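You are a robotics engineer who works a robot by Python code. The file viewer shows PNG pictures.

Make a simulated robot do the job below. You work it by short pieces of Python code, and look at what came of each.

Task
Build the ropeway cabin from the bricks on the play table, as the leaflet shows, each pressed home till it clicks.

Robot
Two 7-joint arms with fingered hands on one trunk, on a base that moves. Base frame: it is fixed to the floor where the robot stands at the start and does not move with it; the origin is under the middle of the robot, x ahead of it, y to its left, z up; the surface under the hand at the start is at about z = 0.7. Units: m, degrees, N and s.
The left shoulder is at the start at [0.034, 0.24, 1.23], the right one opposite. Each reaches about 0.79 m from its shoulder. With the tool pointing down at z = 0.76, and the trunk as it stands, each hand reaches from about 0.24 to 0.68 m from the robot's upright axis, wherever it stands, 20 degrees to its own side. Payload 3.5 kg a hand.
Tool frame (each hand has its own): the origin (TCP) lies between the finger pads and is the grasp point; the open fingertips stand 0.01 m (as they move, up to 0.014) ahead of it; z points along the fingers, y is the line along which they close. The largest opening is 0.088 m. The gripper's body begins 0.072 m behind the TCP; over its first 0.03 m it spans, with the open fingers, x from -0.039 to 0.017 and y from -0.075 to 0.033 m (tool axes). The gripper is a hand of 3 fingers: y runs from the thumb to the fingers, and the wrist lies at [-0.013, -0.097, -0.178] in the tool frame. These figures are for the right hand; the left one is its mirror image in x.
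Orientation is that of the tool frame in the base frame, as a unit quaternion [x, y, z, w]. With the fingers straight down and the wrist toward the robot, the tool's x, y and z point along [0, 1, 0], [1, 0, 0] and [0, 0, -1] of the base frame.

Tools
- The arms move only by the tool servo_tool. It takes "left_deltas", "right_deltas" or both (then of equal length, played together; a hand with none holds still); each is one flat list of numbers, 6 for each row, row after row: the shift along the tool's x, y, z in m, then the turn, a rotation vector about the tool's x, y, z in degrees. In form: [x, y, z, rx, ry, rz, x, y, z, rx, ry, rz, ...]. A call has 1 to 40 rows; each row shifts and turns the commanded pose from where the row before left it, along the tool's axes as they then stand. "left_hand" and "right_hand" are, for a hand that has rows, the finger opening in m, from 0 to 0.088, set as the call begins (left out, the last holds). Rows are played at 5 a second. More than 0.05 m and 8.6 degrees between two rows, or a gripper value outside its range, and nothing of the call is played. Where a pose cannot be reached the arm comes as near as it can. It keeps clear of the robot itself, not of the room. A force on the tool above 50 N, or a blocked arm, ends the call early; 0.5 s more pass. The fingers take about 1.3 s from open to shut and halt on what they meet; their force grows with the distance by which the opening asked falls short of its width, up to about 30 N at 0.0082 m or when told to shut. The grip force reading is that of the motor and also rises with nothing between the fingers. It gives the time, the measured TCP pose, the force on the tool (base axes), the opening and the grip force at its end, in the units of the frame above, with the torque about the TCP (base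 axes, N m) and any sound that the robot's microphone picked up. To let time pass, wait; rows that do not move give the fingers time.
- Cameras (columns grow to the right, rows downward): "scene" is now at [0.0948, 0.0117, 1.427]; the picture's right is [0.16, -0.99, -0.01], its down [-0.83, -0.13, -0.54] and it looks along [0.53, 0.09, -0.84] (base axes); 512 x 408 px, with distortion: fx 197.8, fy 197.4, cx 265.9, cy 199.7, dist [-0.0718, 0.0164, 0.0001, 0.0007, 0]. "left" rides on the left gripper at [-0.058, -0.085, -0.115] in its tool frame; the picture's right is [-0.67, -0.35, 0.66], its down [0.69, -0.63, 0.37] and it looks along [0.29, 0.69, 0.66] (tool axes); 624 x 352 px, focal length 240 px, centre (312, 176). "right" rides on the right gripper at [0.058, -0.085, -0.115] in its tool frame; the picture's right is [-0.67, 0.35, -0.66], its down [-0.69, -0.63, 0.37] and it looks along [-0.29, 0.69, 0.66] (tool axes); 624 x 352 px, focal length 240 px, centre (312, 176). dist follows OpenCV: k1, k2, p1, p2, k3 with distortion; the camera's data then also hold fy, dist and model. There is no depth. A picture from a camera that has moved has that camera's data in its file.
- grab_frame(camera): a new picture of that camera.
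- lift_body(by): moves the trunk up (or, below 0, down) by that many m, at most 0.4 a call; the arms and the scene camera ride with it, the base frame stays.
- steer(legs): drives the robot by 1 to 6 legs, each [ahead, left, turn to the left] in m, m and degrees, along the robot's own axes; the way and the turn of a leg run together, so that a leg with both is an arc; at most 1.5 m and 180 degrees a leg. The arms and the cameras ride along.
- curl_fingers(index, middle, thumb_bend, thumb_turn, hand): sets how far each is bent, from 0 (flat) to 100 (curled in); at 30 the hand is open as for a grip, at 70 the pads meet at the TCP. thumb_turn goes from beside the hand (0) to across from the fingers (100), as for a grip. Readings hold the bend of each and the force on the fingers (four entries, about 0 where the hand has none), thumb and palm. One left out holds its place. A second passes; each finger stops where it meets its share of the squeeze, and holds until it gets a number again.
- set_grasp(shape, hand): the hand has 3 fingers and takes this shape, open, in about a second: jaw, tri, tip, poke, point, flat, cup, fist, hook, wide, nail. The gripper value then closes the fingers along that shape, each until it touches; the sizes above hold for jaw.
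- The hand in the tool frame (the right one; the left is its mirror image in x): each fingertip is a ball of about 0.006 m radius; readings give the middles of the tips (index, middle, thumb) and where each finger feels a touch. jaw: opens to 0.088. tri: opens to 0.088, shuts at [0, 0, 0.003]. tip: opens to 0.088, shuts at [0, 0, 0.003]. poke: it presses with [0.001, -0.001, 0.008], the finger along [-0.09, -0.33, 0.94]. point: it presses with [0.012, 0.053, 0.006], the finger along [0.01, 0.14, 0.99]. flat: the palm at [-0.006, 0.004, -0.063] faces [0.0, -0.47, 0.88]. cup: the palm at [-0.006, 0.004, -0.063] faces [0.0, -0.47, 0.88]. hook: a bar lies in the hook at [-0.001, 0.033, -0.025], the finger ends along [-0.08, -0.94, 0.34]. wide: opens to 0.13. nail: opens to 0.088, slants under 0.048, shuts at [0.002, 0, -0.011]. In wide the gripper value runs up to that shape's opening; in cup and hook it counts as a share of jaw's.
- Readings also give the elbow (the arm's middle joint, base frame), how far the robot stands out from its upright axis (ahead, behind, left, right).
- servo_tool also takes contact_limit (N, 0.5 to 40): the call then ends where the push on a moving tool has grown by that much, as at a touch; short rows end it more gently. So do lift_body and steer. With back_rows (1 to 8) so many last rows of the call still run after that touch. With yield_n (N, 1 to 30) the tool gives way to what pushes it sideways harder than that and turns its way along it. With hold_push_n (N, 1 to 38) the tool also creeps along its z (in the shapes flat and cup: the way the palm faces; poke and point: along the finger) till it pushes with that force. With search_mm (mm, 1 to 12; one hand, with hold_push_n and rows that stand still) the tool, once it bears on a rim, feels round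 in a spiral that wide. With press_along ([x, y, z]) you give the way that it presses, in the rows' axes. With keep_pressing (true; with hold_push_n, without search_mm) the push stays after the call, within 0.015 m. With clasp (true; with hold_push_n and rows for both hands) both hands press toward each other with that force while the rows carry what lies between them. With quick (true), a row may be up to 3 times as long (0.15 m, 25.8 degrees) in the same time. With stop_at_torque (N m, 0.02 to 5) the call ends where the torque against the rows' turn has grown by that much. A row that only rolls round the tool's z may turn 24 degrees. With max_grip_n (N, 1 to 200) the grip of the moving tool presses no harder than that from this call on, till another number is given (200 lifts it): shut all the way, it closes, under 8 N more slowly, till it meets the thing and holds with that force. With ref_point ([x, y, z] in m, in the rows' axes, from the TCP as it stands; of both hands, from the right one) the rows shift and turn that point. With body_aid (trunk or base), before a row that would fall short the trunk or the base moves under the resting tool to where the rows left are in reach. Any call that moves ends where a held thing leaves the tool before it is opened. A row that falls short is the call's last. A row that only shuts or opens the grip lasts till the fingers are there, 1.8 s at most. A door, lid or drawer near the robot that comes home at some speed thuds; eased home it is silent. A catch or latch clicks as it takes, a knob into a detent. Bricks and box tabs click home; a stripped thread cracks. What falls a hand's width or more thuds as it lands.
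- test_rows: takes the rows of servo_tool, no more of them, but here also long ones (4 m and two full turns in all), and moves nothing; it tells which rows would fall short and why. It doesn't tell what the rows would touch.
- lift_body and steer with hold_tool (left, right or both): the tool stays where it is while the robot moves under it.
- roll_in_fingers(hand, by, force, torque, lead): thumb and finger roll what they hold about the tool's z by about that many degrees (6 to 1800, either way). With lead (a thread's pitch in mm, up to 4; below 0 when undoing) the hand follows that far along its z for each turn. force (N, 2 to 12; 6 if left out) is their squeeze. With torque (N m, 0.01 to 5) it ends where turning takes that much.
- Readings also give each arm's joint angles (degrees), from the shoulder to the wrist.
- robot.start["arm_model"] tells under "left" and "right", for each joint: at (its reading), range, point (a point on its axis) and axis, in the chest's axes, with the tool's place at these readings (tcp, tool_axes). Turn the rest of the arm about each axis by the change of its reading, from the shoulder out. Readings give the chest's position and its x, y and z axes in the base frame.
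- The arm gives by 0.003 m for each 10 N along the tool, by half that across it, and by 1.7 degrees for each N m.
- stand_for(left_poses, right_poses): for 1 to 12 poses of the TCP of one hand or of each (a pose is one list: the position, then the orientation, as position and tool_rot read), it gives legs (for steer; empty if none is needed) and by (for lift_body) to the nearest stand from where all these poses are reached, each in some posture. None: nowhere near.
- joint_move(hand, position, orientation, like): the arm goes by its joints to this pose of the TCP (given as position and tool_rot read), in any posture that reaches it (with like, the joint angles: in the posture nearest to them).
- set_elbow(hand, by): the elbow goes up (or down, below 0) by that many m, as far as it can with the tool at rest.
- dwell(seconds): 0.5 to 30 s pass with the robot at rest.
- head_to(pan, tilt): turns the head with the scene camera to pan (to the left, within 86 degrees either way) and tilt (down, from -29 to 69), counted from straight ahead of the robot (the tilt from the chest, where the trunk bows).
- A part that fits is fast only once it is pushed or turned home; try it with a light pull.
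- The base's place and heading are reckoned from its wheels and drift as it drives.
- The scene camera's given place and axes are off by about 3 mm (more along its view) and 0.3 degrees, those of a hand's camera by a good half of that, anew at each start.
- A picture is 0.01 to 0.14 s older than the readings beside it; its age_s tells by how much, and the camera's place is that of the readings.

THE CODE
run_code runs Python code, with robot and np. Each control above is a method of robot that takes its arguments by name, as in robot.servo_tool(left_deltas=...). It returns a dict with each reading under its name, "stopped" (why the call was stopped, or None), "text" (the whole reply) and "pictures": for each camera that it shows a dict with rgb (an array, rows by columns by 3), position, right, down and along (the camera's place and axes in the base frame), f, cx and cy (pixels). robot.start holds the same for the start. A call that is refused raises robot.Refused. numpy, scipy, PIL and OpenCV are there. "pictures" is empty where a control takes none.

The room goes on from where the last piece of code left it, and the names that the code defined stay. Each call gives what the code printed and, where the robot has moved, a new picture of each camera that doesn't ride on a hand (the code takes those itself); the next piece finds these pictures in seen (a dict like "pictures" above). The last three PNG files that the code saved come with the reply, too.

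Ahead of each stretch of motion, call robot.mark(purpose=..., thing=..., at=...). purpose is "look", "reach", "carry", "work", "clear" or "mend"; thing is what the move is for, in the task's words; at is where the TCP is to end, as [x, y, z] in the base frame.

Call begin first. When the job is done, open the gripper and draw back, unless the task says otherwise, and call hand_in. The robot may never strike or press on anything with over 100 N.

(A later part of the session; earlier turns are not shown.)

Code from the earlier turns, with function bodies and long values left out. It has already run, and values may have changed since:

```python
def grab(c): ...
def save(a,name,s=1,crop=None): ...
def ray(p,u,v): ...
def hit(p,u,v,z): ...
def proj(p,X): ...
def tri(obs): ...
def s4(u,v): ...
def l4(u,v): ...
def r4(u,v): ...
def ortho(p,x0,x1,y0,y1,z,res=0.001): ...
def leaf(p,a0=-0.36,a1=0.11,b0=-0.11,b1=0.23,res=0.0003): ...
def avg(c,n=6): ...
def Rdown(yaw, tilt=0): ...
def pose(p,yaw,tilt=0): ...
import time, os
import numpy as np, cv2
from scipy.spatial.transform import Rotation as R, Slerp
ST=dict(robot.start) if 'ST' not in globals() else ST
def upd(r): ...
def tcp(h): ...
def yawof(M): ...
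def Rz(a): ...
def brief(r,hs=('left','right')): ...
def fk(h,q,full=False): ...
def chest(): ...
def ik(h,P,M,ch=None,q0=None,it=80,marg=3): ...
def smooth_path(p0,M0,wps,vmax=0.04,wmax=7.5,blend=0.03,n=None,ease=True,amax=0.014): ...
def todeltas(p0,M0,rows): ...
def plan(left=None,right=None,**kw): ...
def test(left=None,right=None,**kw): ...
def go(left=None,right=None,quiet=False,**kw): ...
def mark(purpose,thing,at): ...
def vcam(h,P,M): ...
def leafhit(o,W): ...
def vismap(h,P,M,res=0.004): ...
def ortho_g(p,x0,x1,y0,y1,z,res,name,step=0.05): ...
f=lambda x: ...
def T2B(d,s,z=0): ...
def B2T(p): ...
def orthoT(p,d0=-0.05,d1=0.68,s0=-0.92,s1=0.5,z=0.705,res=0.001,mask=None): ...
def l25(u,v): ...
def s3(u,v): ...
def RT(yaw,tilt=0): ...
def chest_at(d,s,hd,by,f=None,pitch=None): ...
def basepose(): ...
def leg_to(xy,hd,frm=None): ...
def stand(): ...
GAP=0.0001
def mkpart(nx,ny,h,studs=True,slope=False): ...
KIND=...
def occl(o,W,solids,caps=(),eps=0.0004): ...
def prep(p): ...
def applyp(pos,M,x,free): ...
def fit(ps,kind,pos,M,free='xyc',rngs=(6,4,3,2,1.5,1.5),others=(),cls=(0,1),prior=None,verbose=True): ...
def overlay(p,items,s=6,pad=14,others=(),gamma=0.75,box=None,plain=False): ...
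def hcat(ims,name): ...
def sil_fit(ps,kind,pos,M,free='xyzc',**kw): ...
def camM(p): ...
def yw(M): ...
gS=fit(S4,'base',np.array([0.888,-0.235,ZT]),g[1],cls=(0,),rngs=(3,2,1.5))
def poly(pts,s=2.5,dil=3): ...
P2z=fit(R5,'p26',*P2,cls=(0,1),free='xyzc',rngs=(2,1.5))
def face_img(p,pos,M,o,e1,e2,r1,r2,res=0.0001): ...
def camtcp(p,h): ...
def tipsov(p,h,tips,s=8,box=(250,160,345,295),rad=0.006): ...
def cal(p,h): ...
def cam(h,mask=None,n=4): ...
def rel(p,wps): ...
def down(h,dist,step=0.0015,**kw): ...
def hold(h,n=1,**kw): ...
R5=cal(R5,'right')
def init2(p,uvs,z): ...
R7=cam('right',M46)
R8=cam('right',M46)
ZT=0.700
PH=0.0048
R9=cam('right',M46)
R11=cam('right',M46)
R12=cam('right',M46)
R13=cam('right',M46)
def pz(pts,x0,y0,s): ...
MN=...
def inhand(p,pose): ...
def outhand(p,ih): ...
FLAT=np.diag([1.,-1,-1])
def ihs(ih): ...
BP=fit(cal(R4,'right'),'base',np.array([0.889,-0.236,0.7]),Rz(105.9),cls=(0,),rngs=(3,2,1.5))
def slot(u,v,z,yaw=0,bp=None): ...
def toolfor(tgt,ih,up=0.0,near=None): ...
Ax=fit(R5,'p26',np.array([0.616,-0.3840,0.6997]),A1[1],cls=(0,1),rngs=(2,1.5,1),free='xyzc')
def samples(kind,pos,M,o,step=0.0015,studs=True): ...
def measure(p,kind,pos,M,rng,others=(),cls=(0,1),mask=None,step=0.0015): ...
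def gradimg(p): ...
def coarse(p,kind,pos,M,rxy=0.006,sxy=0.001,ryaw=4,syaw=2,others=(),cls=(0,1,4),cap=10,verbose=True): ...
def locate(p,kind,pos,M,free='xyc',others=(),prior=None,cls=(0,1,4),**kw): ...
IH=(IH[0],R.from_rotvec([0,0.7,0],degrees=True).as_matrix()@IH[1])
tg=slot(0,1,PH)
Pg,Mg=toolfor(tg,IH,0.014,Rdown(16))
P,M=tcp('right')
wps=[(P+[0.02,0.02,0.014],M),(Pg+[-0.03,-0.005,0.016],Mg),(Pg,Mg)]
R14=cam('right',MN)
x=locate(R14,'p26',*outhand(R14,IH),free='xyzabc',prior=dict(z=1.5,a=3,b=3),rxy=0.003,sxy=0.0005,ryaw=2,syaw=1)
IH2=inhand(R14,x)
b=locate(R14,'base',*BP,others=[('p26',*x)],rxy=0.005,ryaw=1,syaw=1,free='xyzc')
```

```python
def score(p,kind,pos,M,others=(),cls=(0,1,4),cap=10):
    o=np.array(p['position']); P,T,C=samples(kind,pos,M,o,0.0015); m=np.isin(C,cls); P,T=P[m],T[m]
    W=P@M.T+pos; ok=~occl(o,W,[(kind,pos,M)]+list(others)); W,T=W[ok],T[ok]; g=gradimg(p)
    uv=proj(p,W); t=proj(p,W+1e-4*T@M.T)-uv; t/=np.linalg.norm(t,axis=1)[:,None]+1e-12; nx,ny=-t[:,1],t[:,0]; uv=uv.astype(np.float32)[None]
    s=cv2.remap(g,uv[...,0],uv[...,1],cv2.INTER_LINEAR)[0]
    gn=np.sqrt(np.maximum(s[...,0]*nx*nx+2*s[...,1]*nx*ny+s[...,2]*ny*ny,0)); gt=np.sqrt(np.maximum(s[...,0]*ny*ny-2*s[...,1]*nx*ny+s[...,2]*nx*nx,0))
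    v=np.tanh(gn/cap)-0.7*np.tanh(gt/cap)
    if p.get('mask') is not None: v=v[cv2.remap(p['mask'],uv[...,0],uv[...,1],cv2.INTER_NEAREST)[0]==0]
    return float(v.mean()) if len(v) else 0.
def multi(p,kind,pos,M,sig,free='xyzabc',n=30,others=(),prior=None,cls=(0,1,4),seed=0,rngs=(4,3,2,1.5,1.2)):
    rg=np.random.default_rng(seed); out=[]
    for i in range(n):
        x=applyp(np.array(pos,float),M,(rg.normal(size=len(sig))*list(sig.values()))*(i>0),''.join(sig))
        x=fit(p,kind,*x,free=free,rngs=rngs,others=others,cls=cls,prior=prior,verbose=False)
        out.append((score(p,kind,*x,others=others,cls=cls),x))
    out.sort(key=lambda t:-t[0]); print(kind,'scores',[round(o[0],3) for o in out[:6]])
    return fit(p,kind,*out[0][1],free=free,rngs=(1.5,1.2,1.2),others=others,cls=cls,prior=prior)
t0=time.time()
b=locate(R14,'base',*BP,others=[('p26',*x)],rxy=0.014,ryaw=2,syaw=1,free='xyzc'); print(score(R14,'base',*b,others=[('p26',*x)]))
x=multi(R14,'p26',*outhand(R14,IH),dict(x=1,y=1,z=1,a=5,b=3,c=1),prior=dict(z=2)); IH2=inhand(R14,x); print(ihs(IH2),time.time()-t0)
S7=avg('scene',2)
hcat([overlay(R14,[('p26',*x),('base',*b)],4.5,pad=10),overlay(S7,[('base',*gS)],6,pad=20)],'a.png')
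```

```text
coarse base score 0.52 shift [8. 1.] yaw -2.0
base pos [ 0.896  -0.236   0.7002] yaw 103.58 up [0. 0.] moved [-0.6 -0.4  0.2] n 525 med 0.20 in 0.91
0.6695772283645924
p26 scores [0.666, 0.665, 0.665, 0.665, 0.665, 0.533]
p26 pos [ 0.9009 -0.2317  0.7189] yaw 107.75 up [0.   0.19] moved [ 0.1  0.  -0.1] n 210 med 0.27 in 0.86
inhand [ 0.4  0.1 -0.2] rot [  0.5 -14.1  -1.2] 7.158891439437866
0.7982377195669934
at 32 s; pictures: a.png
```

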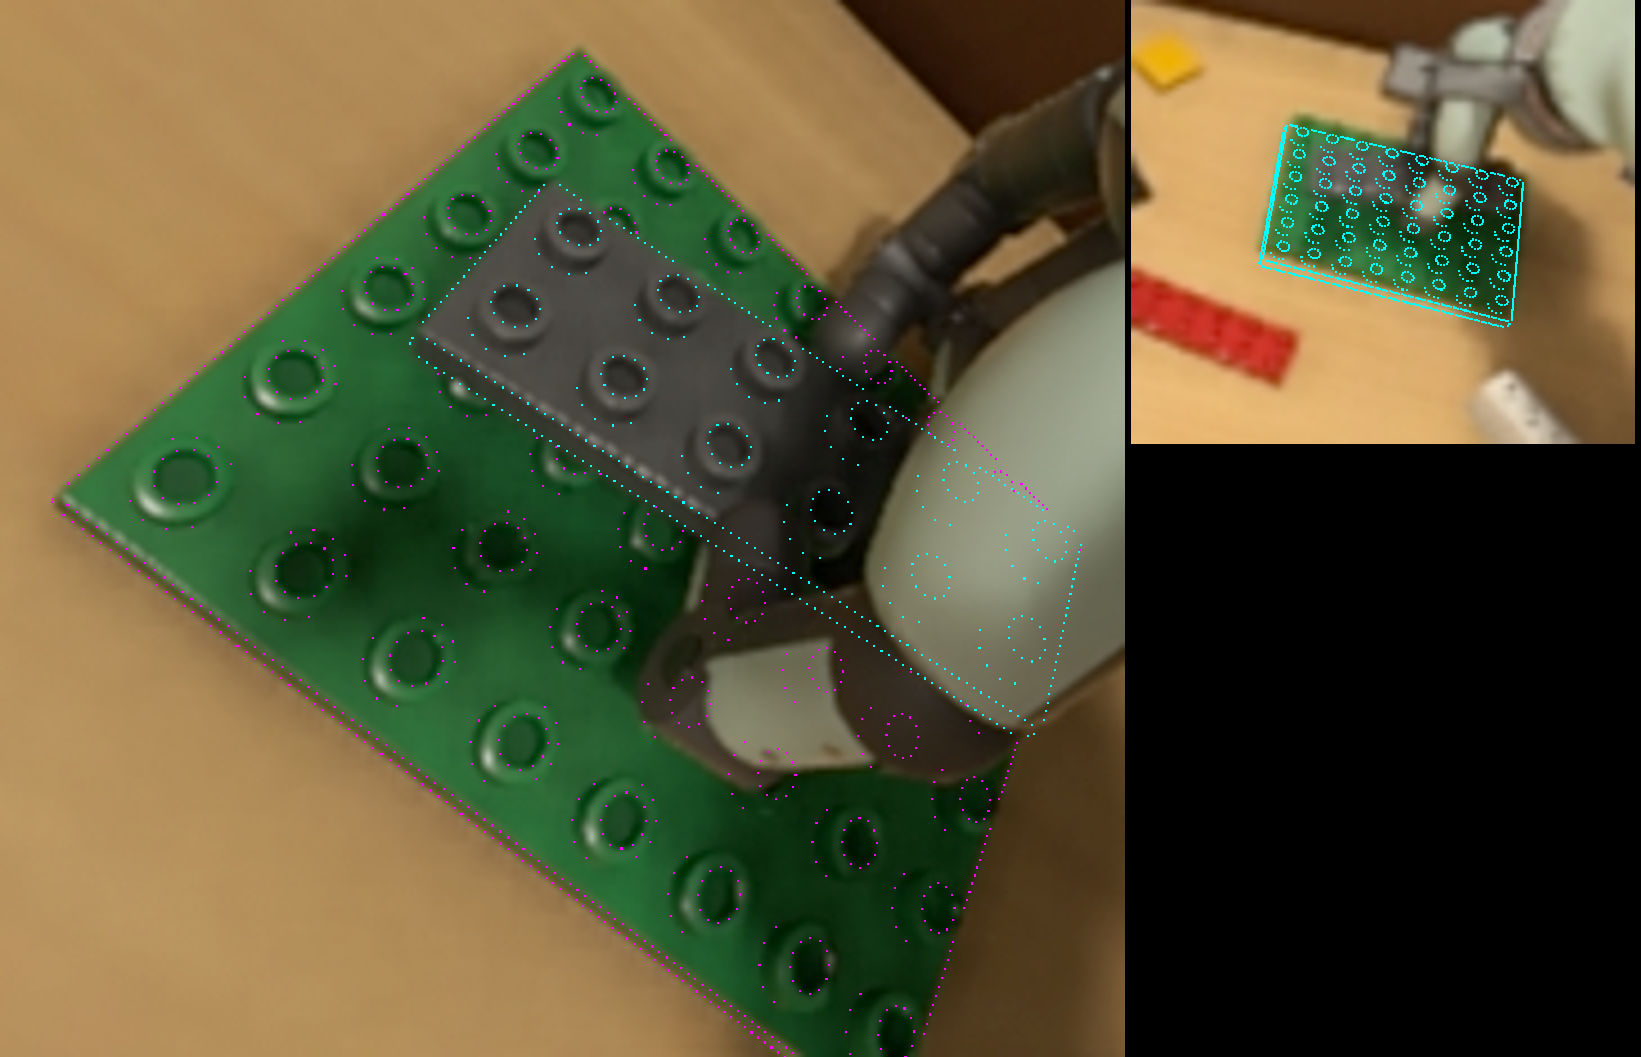

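```python
BP=(np.array([b[0][0],b[0][1],ZT]),b[1]); 
IH=(IH2[0],R.from_rotvec([0,-1.5,0],degrees=True).as_matrix()@IH2[1])
tg=slot(0,1,PH); Pg,Mg=toolfor(tg,IH,0.0105,Rdown(16)); print(Pg,yawof(Mg),Mg[:,2])
P,M=R14['tcp'],R14['M']; Mm=Slerp([0,1],R.from_matrix([M,Mg]))(0.6).as_matrix()
mark('carry','dark grey 2x6 plate',Pg-[0,0,0.007])
go(right=rel(R14,[(P+[0,0,0.004],Mm),(Pg+[0,0,0.004],Mg),(Pg,Mg)]),vmax=0.02,amax=0.008,blend=0.004,wmax=4)
R15=cam('right',MN)
x=multi(R15,'p26',*outhand(R15,IH),dict(x=1,y=1,z=1,a=4,b=2,c=1),prior=dict(z=2),n=16); IH2=inhand(R15,x); print(ihs(IH2))
b=locate(R15,'base',*BP,others=[('p26',*x)],rxy=0.008,ryaw=2,syaw=1,free='xyzc')
def relerr(x,tg):
    Q=tg[1].T@x[1]
    if Q[0,0]<0: Q=Q@Rz(180)
    return 'off (u,-v,z) mm %s rot %s'%((tg[1].T@(x[0]-tg[0])*1000).round(2),R.from_matrix(Q).as_rotvec(degrees=True).round(2))
print(relerr(x,slot(0,1,PH,bp=b)))
save(overlay(R15,[('p26',*x),('base',*b)],4.5,pad=10),'a.png')
```

```text
[ 0.91158226 -0.23256497  0.71494964] 12.2979763698279 [-0.05077882  0.26340207 -0.96334877]
t 33.4 stopped stopped in row 6 (right hand): the held thing left the tool; the commanded pose is now the measured one {"right joints allow a turn about the tool's z of": [90.0, -70.0], 'stopped in row 6 (right hand)': 'the held thing left the tool; the commanded pose is now the measured one'}
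  right [ 0.9107 -0.234   0.715 ] yaw 12.1 z [-0.051  0.258 -0.965] F [0.1, 0.2, -0.7] M [-0.01, -0.02, -0.02] op 0.01 g 0.1 ff [0.2, 0.0, 0.0, 0.1, 0.0, 0.0]
   err mm [-0.7 -0.5  1.6] deg [-0.14 -0.07 -0.12] q [51.8, 37.0, -16.9, 75.7, 53.7, -73.7, 60.3] n 6
p26 scores [0.567, 0.534, 0.523, 0.515, 0.515, 0.508]
p26 pos [ 0.9104 -0.2315  0.7115] yaw 103.52 up [-0.006 -0.012] moved [ 0.2  0.1 -0.3] n 218 med 0.15 in 0.97
inhand [-0.7 -0.3  4.5] rot [ -0.  -14.7  -1.3]
coarse base score 0.47 shift [0. 1.] yaw 0.0
base pos [ 0.8953 -0.2353  0.7006] yaw 103.34 up [0. 0.] moved [-0.8 -0.3  0.6] n 550 med 0.15 in 0.95
off (u,-v,z) mm [0.14 0.4  6.18] rot [-0.52 -0.59  0.18]
at 34 s; pictures: scene, a.png
```

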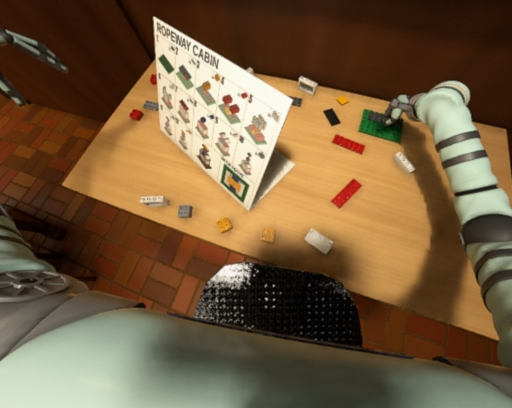

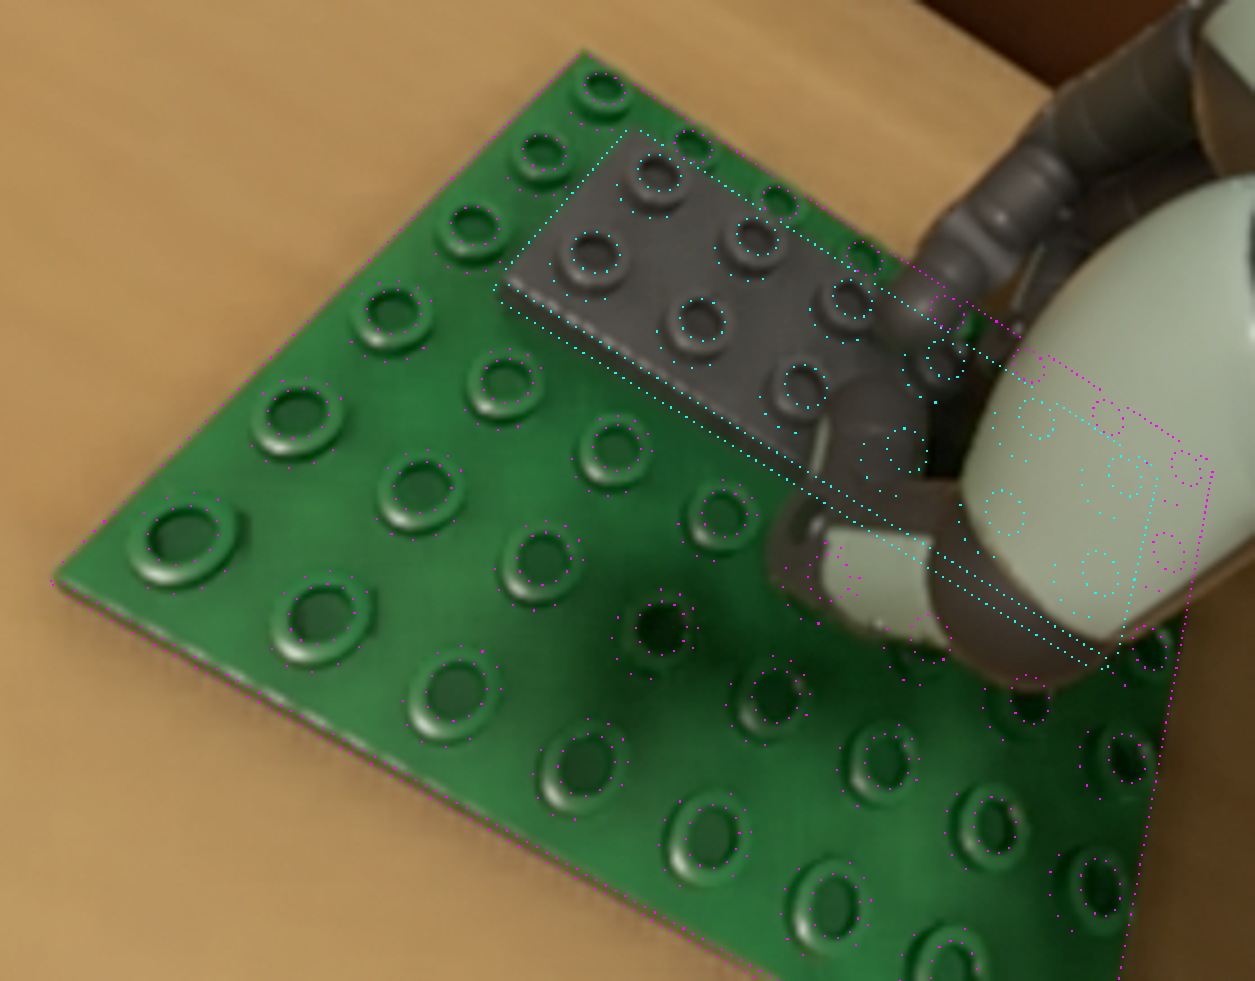

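```python
BP=(np.array([b[0][0],b[0][1],ZT]),b[1]); c=x[0]*[1,1,0]
G=Rdown(yw(BP[1])-90)
mark('work','dark grey 2x6 plate',c+[0,0,0.718])
go(right=rel(R15,[(R15['tcp']+[0,0,0.012],R15['M']),(c+[0,0,0.742]-G@np.array([0.001,-0.001,0]),G)]),vmax=0.02,amax=0.01,blend=0.008)
r=upd(robot.set_grasp(shape='poke',hand='right')); brief(r,['right']); print(ST['right_fingertips'])
R16=cam('right',None)
save(R16,'a.png',3,(100,80,450,352))
```

```text
t 35.1 stopped None {"right joints allow a turn about the tool's z of": [80.0, -80.0]}
  right [ 0.9112 -0.2334  0.7394] yaw 13.1 z [-0.     0.003 -1.   ] F [0.2, -0.9, 0.1] M [-0.01, 0.01, 0.01] op 0.0 g 5.6 ff [0.1, 0.1, 0.0, 0.1, 0.0, 0.0]
   err mm [-0.3  0.8 -1.6] deg [ 0.26 -0.03 -0.15] q [58.0, 36.5, -21.8, 76.6, 50.1, -89.3, 65.2] n 5
t 36.7 stopped None {}
  right [ 0.9126 -0.2351  0.7402] yaw 13.1 z [-0.     0.003 -1.   ] F [0.5, 0.4, 0.5] M [-0.03, 0.01, -0.02] op 0.0 g 0.0 ff [0.1, 0.0, 0.0, 0.0, 0.1, 0.0]
[[0.0015, 0.0051, 0.0045], [-0.0078, -0.0031, -0.037], [0.0091, 0.0011, -0.0319]]
at 37 s; pictures: scene, a.png
```

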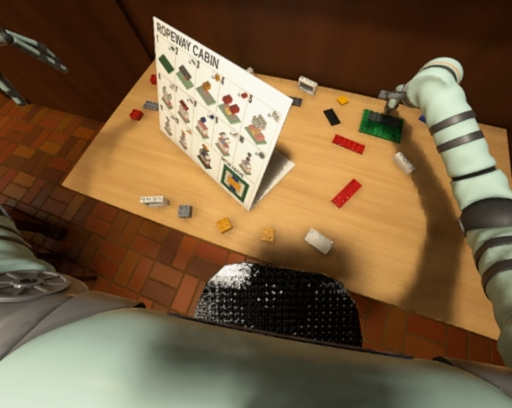

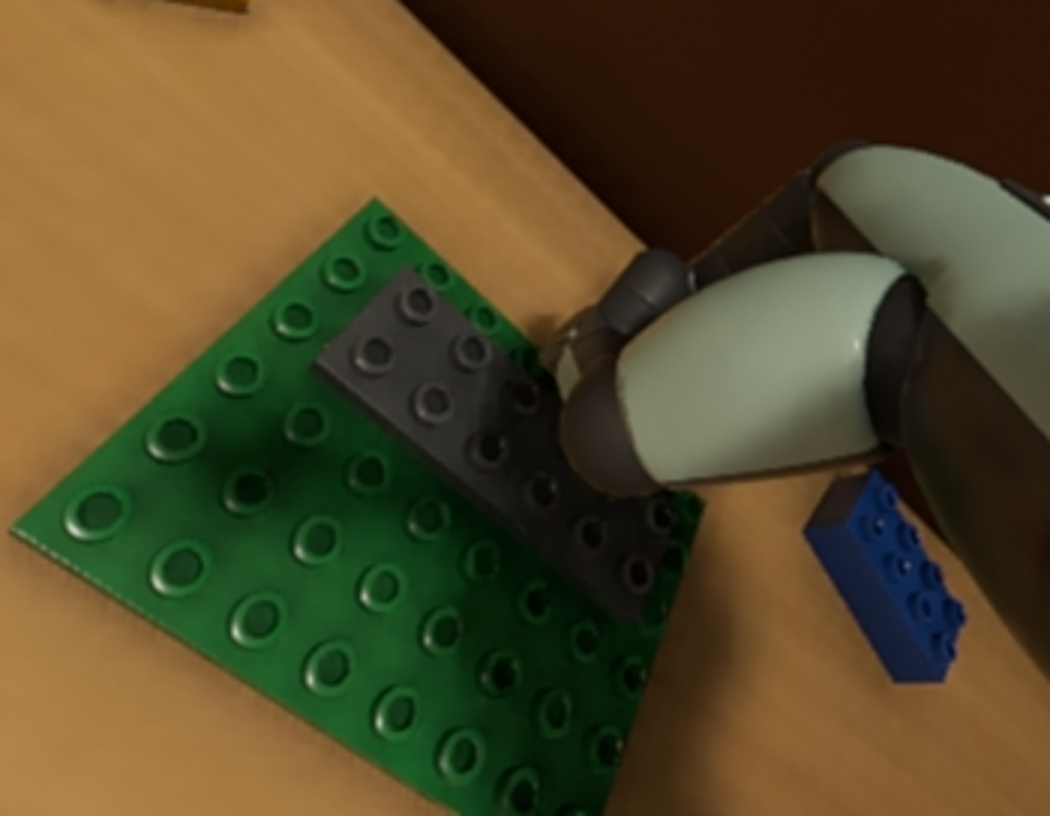

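```python
def pz3(pts,x0,y0,s): return [((x0+u/s)*2.5,(y0+v/s)*2.5) for u,v in pts]
MP=poly([(1560,340),(1275,440),(1095,340)]+pz3([(860,135),(815,165),(690,255),(655,243),(600,295),(545,320),(540,370),(555,410),(560,460),(610,503),(660,495),(880,465),(1050,690)],100,80,3)+[(1150,800),(1160,880),(1560,880)])
R16['mask']=MP
x=fit(R16,'p26',x[0],x[1],free='xyzc',rngs=(3,2,1.5,1.2),cls=(0,1,4)); x=fit(R16,'p26',*x,free='xyzabc',rngs=(1.5,1.2),cls=(0,1,4))
b=locate(R16,'base',*BP,others=[('p26',*x)],rxy=0.003,ryaw=1,syaw=1,free='xyzc')
print(relerr(x,slot(0,1,PH,bp=b)))
for th in (0.0024,0.0032,0.0048):
    KIND['base']=mkpart(8,6,th); bb=fit(R16,'base',b[0]+[0,0,PH-th],b[1],free='xyzc',rngs=(1.5,1.2),others=[('p26',*x)],cls=(0,1,4)); print(th,score(R16,'base',*bb,others=[('p26',*x)],cls=(0,1)))
KIND['base']=mkpart(8,6,PH)
save(overlay(R16,[('p26',*x),('base',*b)],4.5,pad=10),'a.png')
```

```text
p26 pos [ 0.9112 -0.2336  0.7112] yaw 103.36 up [-0.006 -0.012] moved [ 0.8 -2.1 -0.4] n 336 med 0.31 in 0.86
p26 pos [ 0.9112 -0.2337  0.7109] yaw 103.04 up [0.008 0.004] moved [ 0.  -0.1 -0.3] n 336 med 0.27 in 0.87
coarse base score 0.56 shift [ 1. -2.] yaw 0.0
base pos [ 0.896  -0.2374  0.7002] yaw 103.33 up [0. 0.] moved [-0.2 -0.1  0.2] n 637 med 0.19 in 0.91
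off (u,-v,z) mm [0.08 0.34 5.83] rot [ 0.51  0.13 -0.29]
base pos [ 0.8957 -0.2375  0.7028] yaw 103.21 up [0. 0.] moved [-0.3 -0.   0.2] n 636 med 0.31 in 0.88
0.0024 0.6937117491925178
base pos [ 0.8958 -0.2374  0.7019] yaw 103.25 up [0. 0.] moved [-0.2 -0.   0.1] n 637 med 0.25 in 0.90
0.0032 0.6933670900875429
base pos [ 0.896  -0.2374  0.7002] yaw 103.32 up [0. 0.] moved [-0. -0. -0.] n 636 med 0.19 in 0.91
0.0048 0.6941688756983666
at 37 s; pictures: a.png
```

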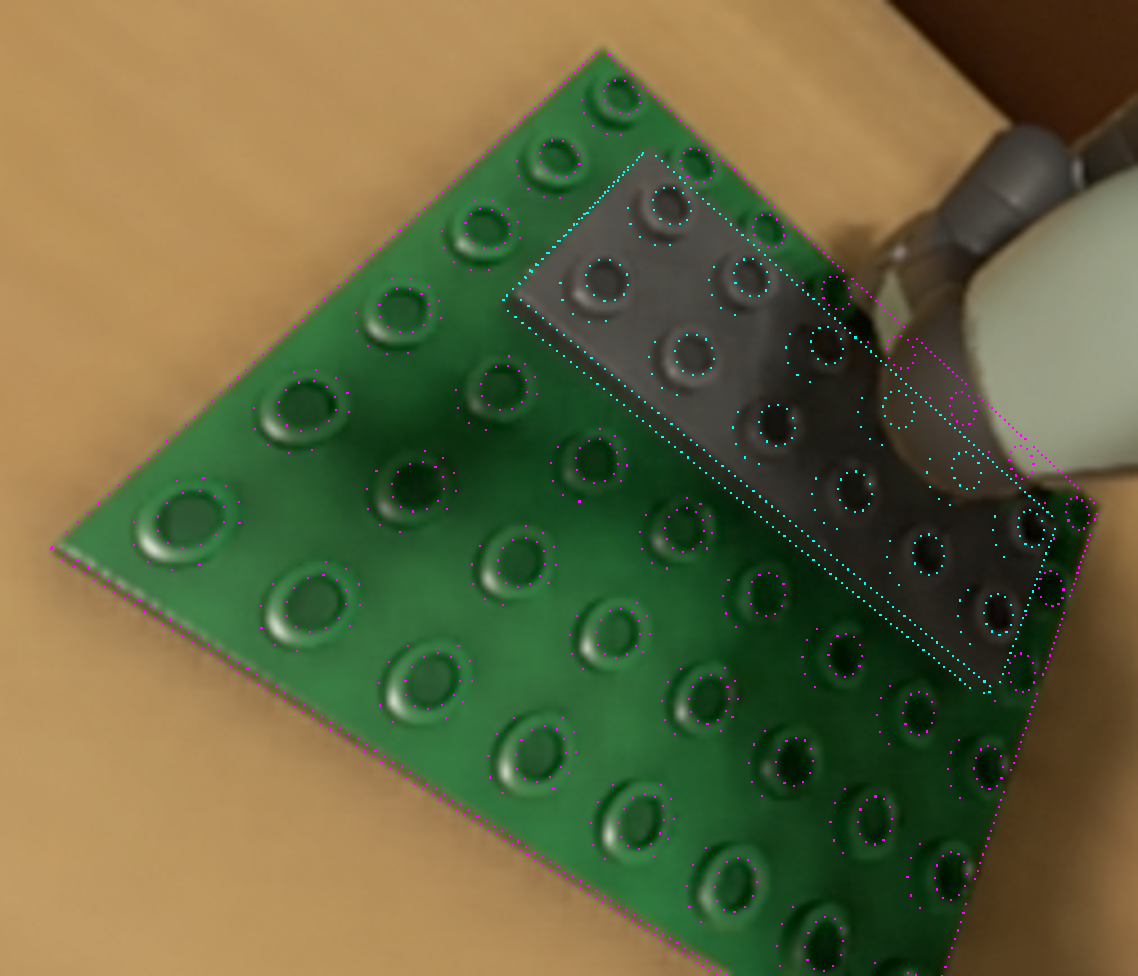

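```python
BP=(np.array([b[0][0],b[0][1],ZT]),b[1]); c=x[0]*[1,1,0]
G=R16['M']; G=Rdown(yawof(G))
go(right=rel(R16,[(c+[0,0,0.730]-G@np.array([0.0015,0.005,0]),G)]),vmax=0.01,amax=0.006)
r=hold('right',5,hold_push_n=20,press_along=[0,0,1]); print(r['text'][-900:]); print(ST['right_fingertips'])
R17=cam('right',MP)
save(R17,'a.png',3,(100,80,450,352))
```

```text
t 37.6 stopped None {"right joints allow a turn about the tool's z of": [80.0, -80.0]}
  right [ 0.9067 -0.2365  0.7296] yaw 13.1 z [ 0.003 -0.005 -1.   ] F [-0.3, 0.4, 0.8] M [-0.03, 0.0, -0.04] op 0.0 g 0.1 ff [0.0, 0.0, 0.1, 0.0, 0.1, 0.0]
   err mm [-0.5  0.7  0.9] deg [-0.3  -0.15 -0.  ] q [56.7, 36.2, -22.3, 77.5, 48.7, -88.6, 65.7] n 3
t 38.9 stopped None {'left_mean force': [0.02, -0.04, -0.06], 'right_mean force': [3.01, 0.53, 12.83], 'right_touch': [[0.005, 0.0006, 0.0075], None, None], "right joints allow a turn about the tool's z of": [80.0, -80.0]}
  right [ 0.9072 -0.2355  0.723 ] yaw 13.1 z [ 0.012  0.003 -1.   ] F [5.9, 1.0, 20.7] M [0.1, -0.06, -0.01] op 0.0 g 0.1 ff [20.6, 0.0, 0.0, 0.0, 0.1, 0.0]
_rot: [0.622, 0.783, 0.005, 0.004]
right_ft_force: [5.9, 1.0, 20.7]
right_mean force: [3.01, 0.53, 12.83]
right_moment: [0.1, -0.06, -0.01]
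right_opening: 0.0
right_gripper_force: 0.1
right_shape: poke
right_bend: [71.0, 93.0, 100.0, 100.0]
right_finger forces: [20.6, 0.0, 0.0, 0.0, 0.1, 0.0]
right_fingertips: [[0.0018, -0.0025, 0.0027], [-0.0088, -0.0032, -0.0402], [0.0049, -0.0028, -0.0349]]
right_touch: [[0.005, 0.0006, 0.0075], -, -]
right_joint angles: [56.5, 35.8, -22.7, 75.9, 47.3, -85.9, 64.7]
right_elbow: [0.6223, -0.4786, 0.861]
right joints allow a turn about the tool's z of: [80.0, -80.0]
trunk travel left (down, up): [-0.127, 0.328]
robot x, y, heading: [0.1708, -0.2986, 25.5]
stands out: [0.728, 0.244, 0.618, 0.435]
chest position: [0.2199, -0.2736, 1.0404]
chest axes: [[0.8654, 0.4154, -0.2801], [-0.4332, 0.9013, -0.002], [0.2516, 0.1231, 0.96]]
head pan, tilt: [9.0, 54.0]
[[0.0018, -0.0025, 0.0027], [-0.0088, -0.0032, -0.0402], [0.0049, -0.0028, -0.0349]]
at 39 s; pictures: scene, a.png
```

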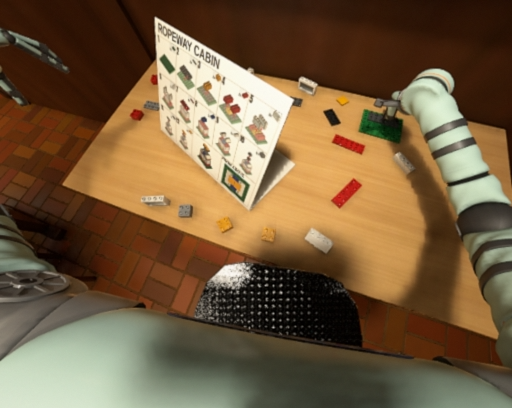

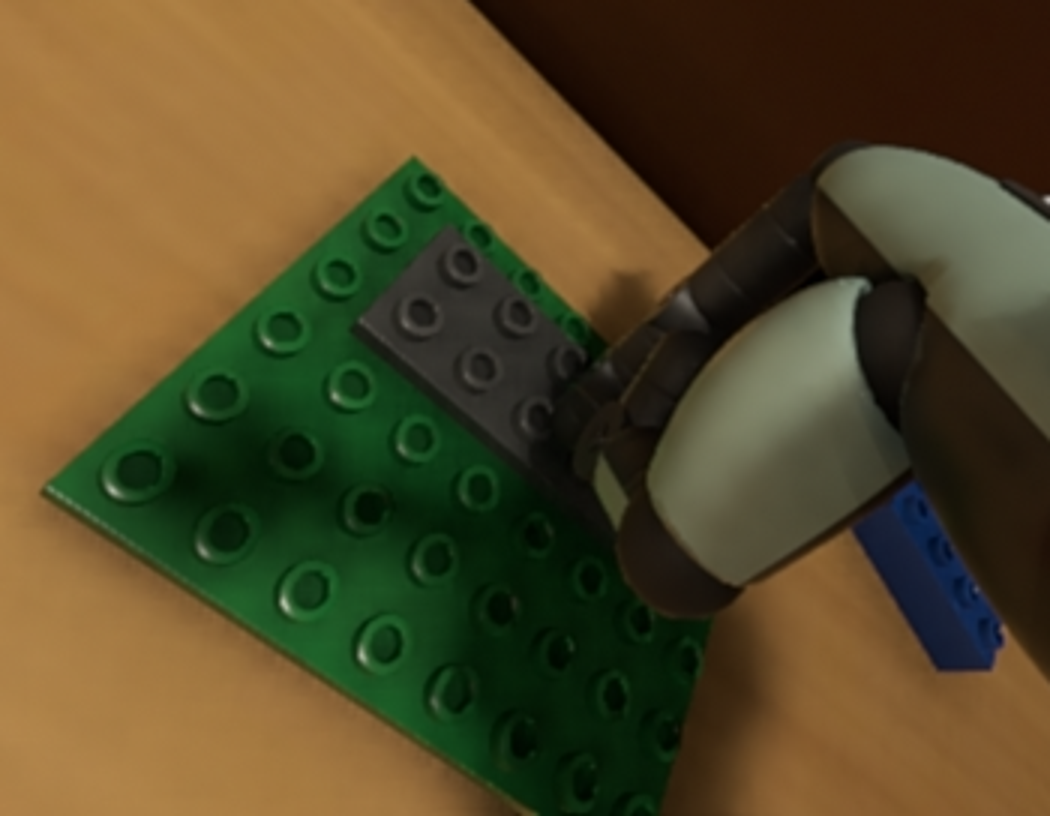

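```python
MP=poly([(1560,340),(1275,440),(1095,340)]+pz3([(860,135),(815,165),(670,290),(585,355),(548,400),(555,445),(590,500),(615,570),(660,620),(720,618),(745,590),(910,480),(1050,690)],100,80,3)+[(1150,800),(1160,880),(1560,880)])
R17['mask']=MP
b=locate(R17,'base',*BP,others=[('p26',*x)],rxy=0.006,ryaw=2,syaw=1,free='xyzc')
x=multi(R17,'p26',*slot(0,1,PH+0.004,bp=b),dict(x=1,y=1,z=2,a=3,b=3,c=1),n=16)
print(relerr(x,slot(0,1,PH,bp=b)))
save(overlay(R17,[('p26',*x),('base',*b)],4.5,pad=10),'a.png')
print([l for l in r['text'].split('\n') if not l.startswith(('left_','right_'))])
```

```text
coarse base score 0.53 shift [-1.  1.] yaw 0.0
base pos [ 0.8955 -0.2367  0.6997] yaw 103.21 up [0. 0.] moved [ 0.4 -0.3 -0.3] n 577 med 0.20 in 0.92
p26 scores [0.672, 0.672, 0.672, 0.672, 0.672, 0.672]
p26 pos [ 0.9104 -0.2333  0.7103] yaw 102.42 up [-0.046  0.012] moved [-0.  -0.  -0.1] n 211 med 0.21 in 0.95
off (u,-v,z) mm [-0.06  0.64  5.76] rot [-2.42  1.25 -0.77]
['time_s: 38.9', "right joints allow a turn about the tool's z of: [80.0, -80.0]", 'trunk travel left (down, up): [-0.127, 0.328]', 'robot x, y, heading: [0.1708, -0.2986, 25.5]', 'stands out: [0.728, 0.244, 0.618, 0.435]', 'chest position: [0.2199, -0.2736, 1.0404]', 'chest axes: [[0.8654, 0.4154, -0.2801], [-0.4332, 0.9013, -0.002], [0.2516, 0.1231, 0.96]]', 'head pan, tilt: [9.0, 54.0]']
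at 39 s; pictures: a.png
```

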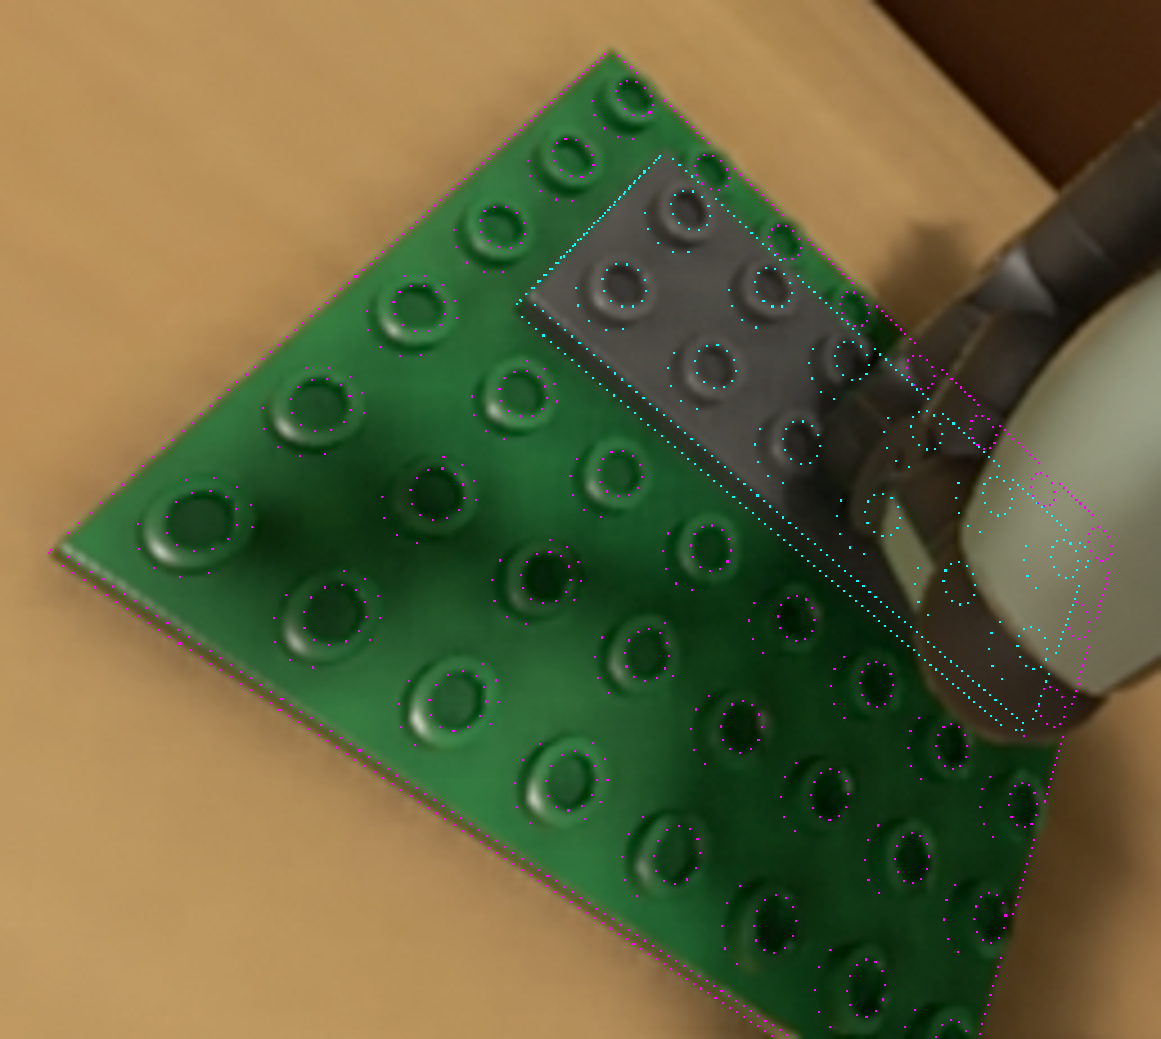

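```python
r=hold('right',5,hold_push_n=34,press_along=[0,0,1]); print(ST['right_fingertips'])
R18=cam('right',MP)
b=locate(R18,'base',*b,others=[('p26',*x)],rxy=0.006,ryaw=2,syaw=1,free='xyzc')
x=multi(R18,'p26',*slot(0,1,PH+0.004,bp=b),dict(x=1,y=1,z=2,a=3,b=3,c=1),n=16)
print(relerr(x,slot(0,1,PH,bp=b)))
save(overlay(R18,[('p26',*x),('base',*b)],4,pad=10),'a.png')
```

```text
t 40.4 stopped None {'left_mean force': [0.07, -0.18, 0.2], 'right_mean force': [4.57, -0.51, 29.66], 'right_touch': [[0.0041, 0.0017, 0.0071], None, None], "right joints allow a turn about the tool's z of": [80.0, -80.0], 'heard': 'click'}
  right [ 0.9083 -0.2353  0.7218] yaw 13.2 z [ 0.021  0.007 -1.   ] F [4.1, -0.8, 33.2] M [0.19, -0.09, -0.01] op 0.0 g 0.0 ff [33.9, 0.1, 0.0, 0.0, 0.1, 0.0]
[[0.0024, -0.0012, 0.0015], [-0.0088, -0.0032, -0.0402], [0.0049, -0.0028, -0.0349]]
coarse base score 0.53 shift [ 1. -1.] yaw 0.0
base pos [ 0.8962 -0.2374  0.6999] yaw 103.27 up [0. 0.] moved [-0.3  0.4  0.2] n 580 med 0.22 in 0.89
p26 scores [0.688, 0.688, 0.688, 0.688, 0.688, 0.688]
p26 pos [ 0.9113 -0.2339  0.7075] yaw 102.51 up [-0.016  0.018] moved [ 0.  0. -0.] n 209 med 0.22 in 0.95
off (u,-v,z) mm [-0.14  0.47  2.74] rot [-0.65  1.21 -0.76]
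at 40 s; pictures: scene, a.png
```

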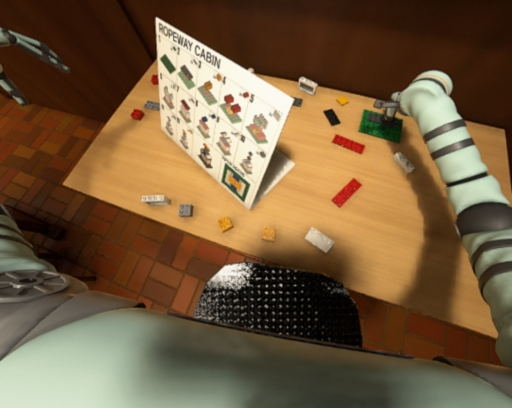

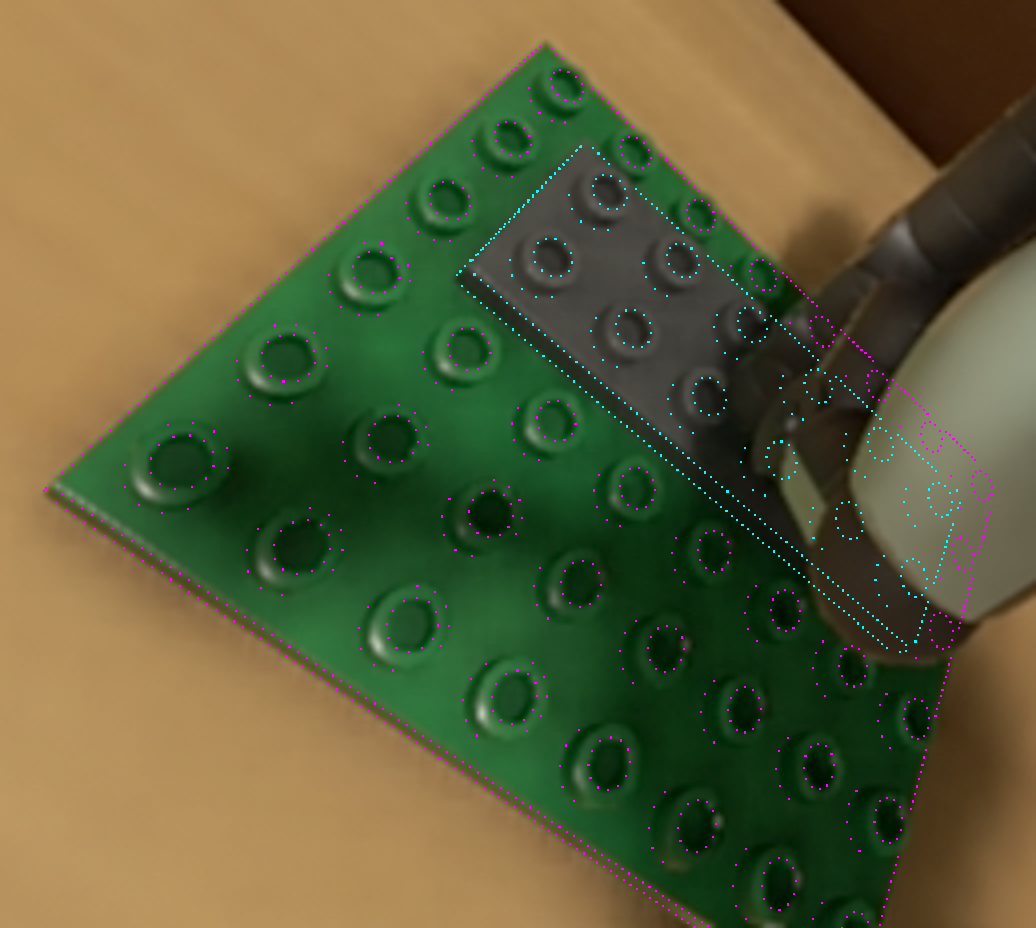

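```python
def mkpart2(nx,ny,h,g=0.0001,e=0.0,e0=None,**kw):
    global GAP
    G0=GAP; GAP=g; k=mkpart(nx,ny,h,**kw); GAP=G0
    e0=e if e0 is None else e0
    V=k['V']; V[:,2]=np.where(V[:,2]>h-1e-6,h-e,np.where(V[:,2]<1e-6,e0,V[:,2]))
    k['D']=np.array([(V@n).max() for n in k['N']]); return k
def rms(p,kind,pos,M,others=(),cls=(0,1,4)):
    P,uv,n,w,C=measure(p,kind,pos,M,1.5,others,cls); r=((proj(p,P@M.T+pos)-uv)*n).sum(1)
    return (w*np.minimum(r*r,0.6**2)).sum(),w.sum()
data=[(R5,np.array([0.6161,-0.3842,0.6995]),Ax[1]),(R7,np.array([0.5946,-0.3898,0.7007]),Rz(161.42)),(R8,np.array([0.5951,-0.3889,0.6996]),Rz(161.43)),(R11,np.array([0.5955,-0.3876,0.6998]),Rz(161.93)),(R12,np.array([0.5965,-0.3882,0.701]),Rz(161.6)),(R5,np.array([0.6249,-0.2446,0.6986]),P2z[1])]
for h,g_,e,e0 in [(0.0048,0.0001,0,0),(0.0064,0.0001,0,0),(0.0064,0.0003,0.0002,0.0002),(0.0064,0.0003,0.0004,0.0004),(0.0064,0.0002,0.0004,0.0008),(0.0064,0.0005,0.0004,0.0004),(0.0064,0.0003,0.0006,0.0006),(0.0064,0.0001,0.0004,0.0008),(0.0056,0.0002,0,0)]:
    KIND['p26']=mkpart2(6,2,h,g_,e,e0); tot=[];zs=[]
    for p,pos,M in data:
        xx=fit(p,'p26',pos+[0,0,0.0048-h],M,free='xyzc',rngs=(1.5,1.2,1.2),cls=(0,1,4),verbose=False); tot.append(rms(p,'p26',*xx)); zs.append(xx[0][2])
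    tot=np.array(tot); print(h,g_,e,e0,'rms',np.sqrt(tot[:,0]/tot[:,1]).round(2),np.sqrt(tot[:,0].sum()/tot[:,1].sum()).round(3),np.round(zs,4))
```

```text
0.0048 0.0001 0 0 rms [0.22 0.3  0.33 0.32 0.37 0.32] 0.304 [0.6997 0.7008 0.6996 0.6999 0.701  0.6987]
0.0064 0.0001 0 0 rms [0.31 0.37 0.39 0.4  0.42 0.4 ] 0.378 [0.6977 0.6989 0.6973 0.6976 0.6989 0.6971]
0.0064 0.0003 0.0002 0.0002 rms [0.24 0.38 0.39 0.39 0.41 0.44] 0.374 [0.6988 0.6999 0.6979 0.6985 0.6991 0.6978]
0.0064 0.0003 0.0004 0.0004 rms [0.25 0.36 0.37 0.37 0.39 0.41] 0.354 [0.699  0.7    0.6981 0.6988 0.6991 0.6979]
0.0064 0.0002 0.0004 0.0008 rms [0.24 0.33 0.35 0.34 0.38 0.36] 0.329 [0.6986 0.6997 0.6981 0.6989 0.6993 0.6976]
0.0064 0.0005 0.0004 0.0004 rms [0.31 0.38 0.38 0.39 0.37 0.42] 0.373 [0.6998 0.701  0.6987 0.6998 0.6994 0.6986]
0.0064 0.0003 0.0006 0.0006 rms [0.27 0.36 0.37 0.36 0.38 0.36] 0.347 [0.6992 0.7002 0.6982 0.6994 0.6991 0.6981]
0.0064 0.0001 0.0004 0.0008 rms [0.26 0.32 0.34 0.34 0.37 0.36] 0.327 [0.6981 0.6992 0.6976 0.6981 0.699  0.6972]
0.0056 0.0002 0 0 rms [0.19 0.32 0.33 0.34 0.36 0.4 ] 0.324 [0.6991 0.7001 0.6987 0.699  0.6999 0.698 ]
at 40 s; pictures: none, as the robot has not moved
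```

```python
KIND['p26']=mkpart(6,2,PH)
print(R17['tcp'],R18['tcp'])
P,M=tcp('right')
mark('clear','dark grey 2x6 plate',P+[0,0,0.03])
go(right=[(P+[0,0,0.018],Rdown(13.2)),(P+[-0.004,-0.012,0.04],Rdown(20))],vmax=0.02,amax=0.01,blend=0.008)
R19=cam('right',MP)
b=locate(R19,'base',*b,others=[('p26',*x)],rxy=0.006,ryaw=2,syaw=1,free='xyzc')
x=multi(R19,'p26',*slot(0,1,PH+0.002,bp=b),dict(x=1,y=1,z=2,a=2,b=2,c=1),n=12)
print(relerr(x,slot(0,1,PH,bp=b)))
save(overlay(R19,[('p26',*x),('base',*b)],6,pad=10,gamma=0.6),'a.png')
```

```text
[ 0.90787686 -0.23443981  0.7235193 ] [ 0.90839212 -0.23496807  0.72139616]
t 41.7 stopped None {"right joints allow a turn about the tool's z of": [90.0, -80.0]}
  right [ 0.9048 -0.2489  0.7447] yaw 20.1 z [-0.015 -0.011 -1.   ] F [-0.5, 1.1, -0.2] M [0.03, -0.01, -0.01] op 0.0 g 0.1 ff [0.0, 0.1, 0.0, 0.0, 0.0, 0.0]
   err mm [  0.5  -1.6 -17.1] deg [-0.65  0.87  0.11] q [55.9, 39.4, -20.3, 80.0, 55.8, -88.7, 57.2] n 4
coarse base score 0.60 shift [0. 1.] yaw 0.0
base pos [ 0.8959 -0.2367  0.6996] yaw 103.20 up [0. 0.] moved [-0.3 -0.4 -0.3] n 677 med 0.18 in 0.92
p26 scores [0.69, 0.689, 0.689, 0.689, 0.689, 0.689]
p26 pos [ 0.9111 -0.233   0.7073] yaw 103.40 up [-0.012 -0.007] moved [ 0. -0.  0.] n 295 med 0.16 in 0.94
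off (u,-v,z) mm [0.22 0.35 2.87] rot [-0.78 -0.21  0.2 ]
at 42 s; pictures: scene, a.png
```

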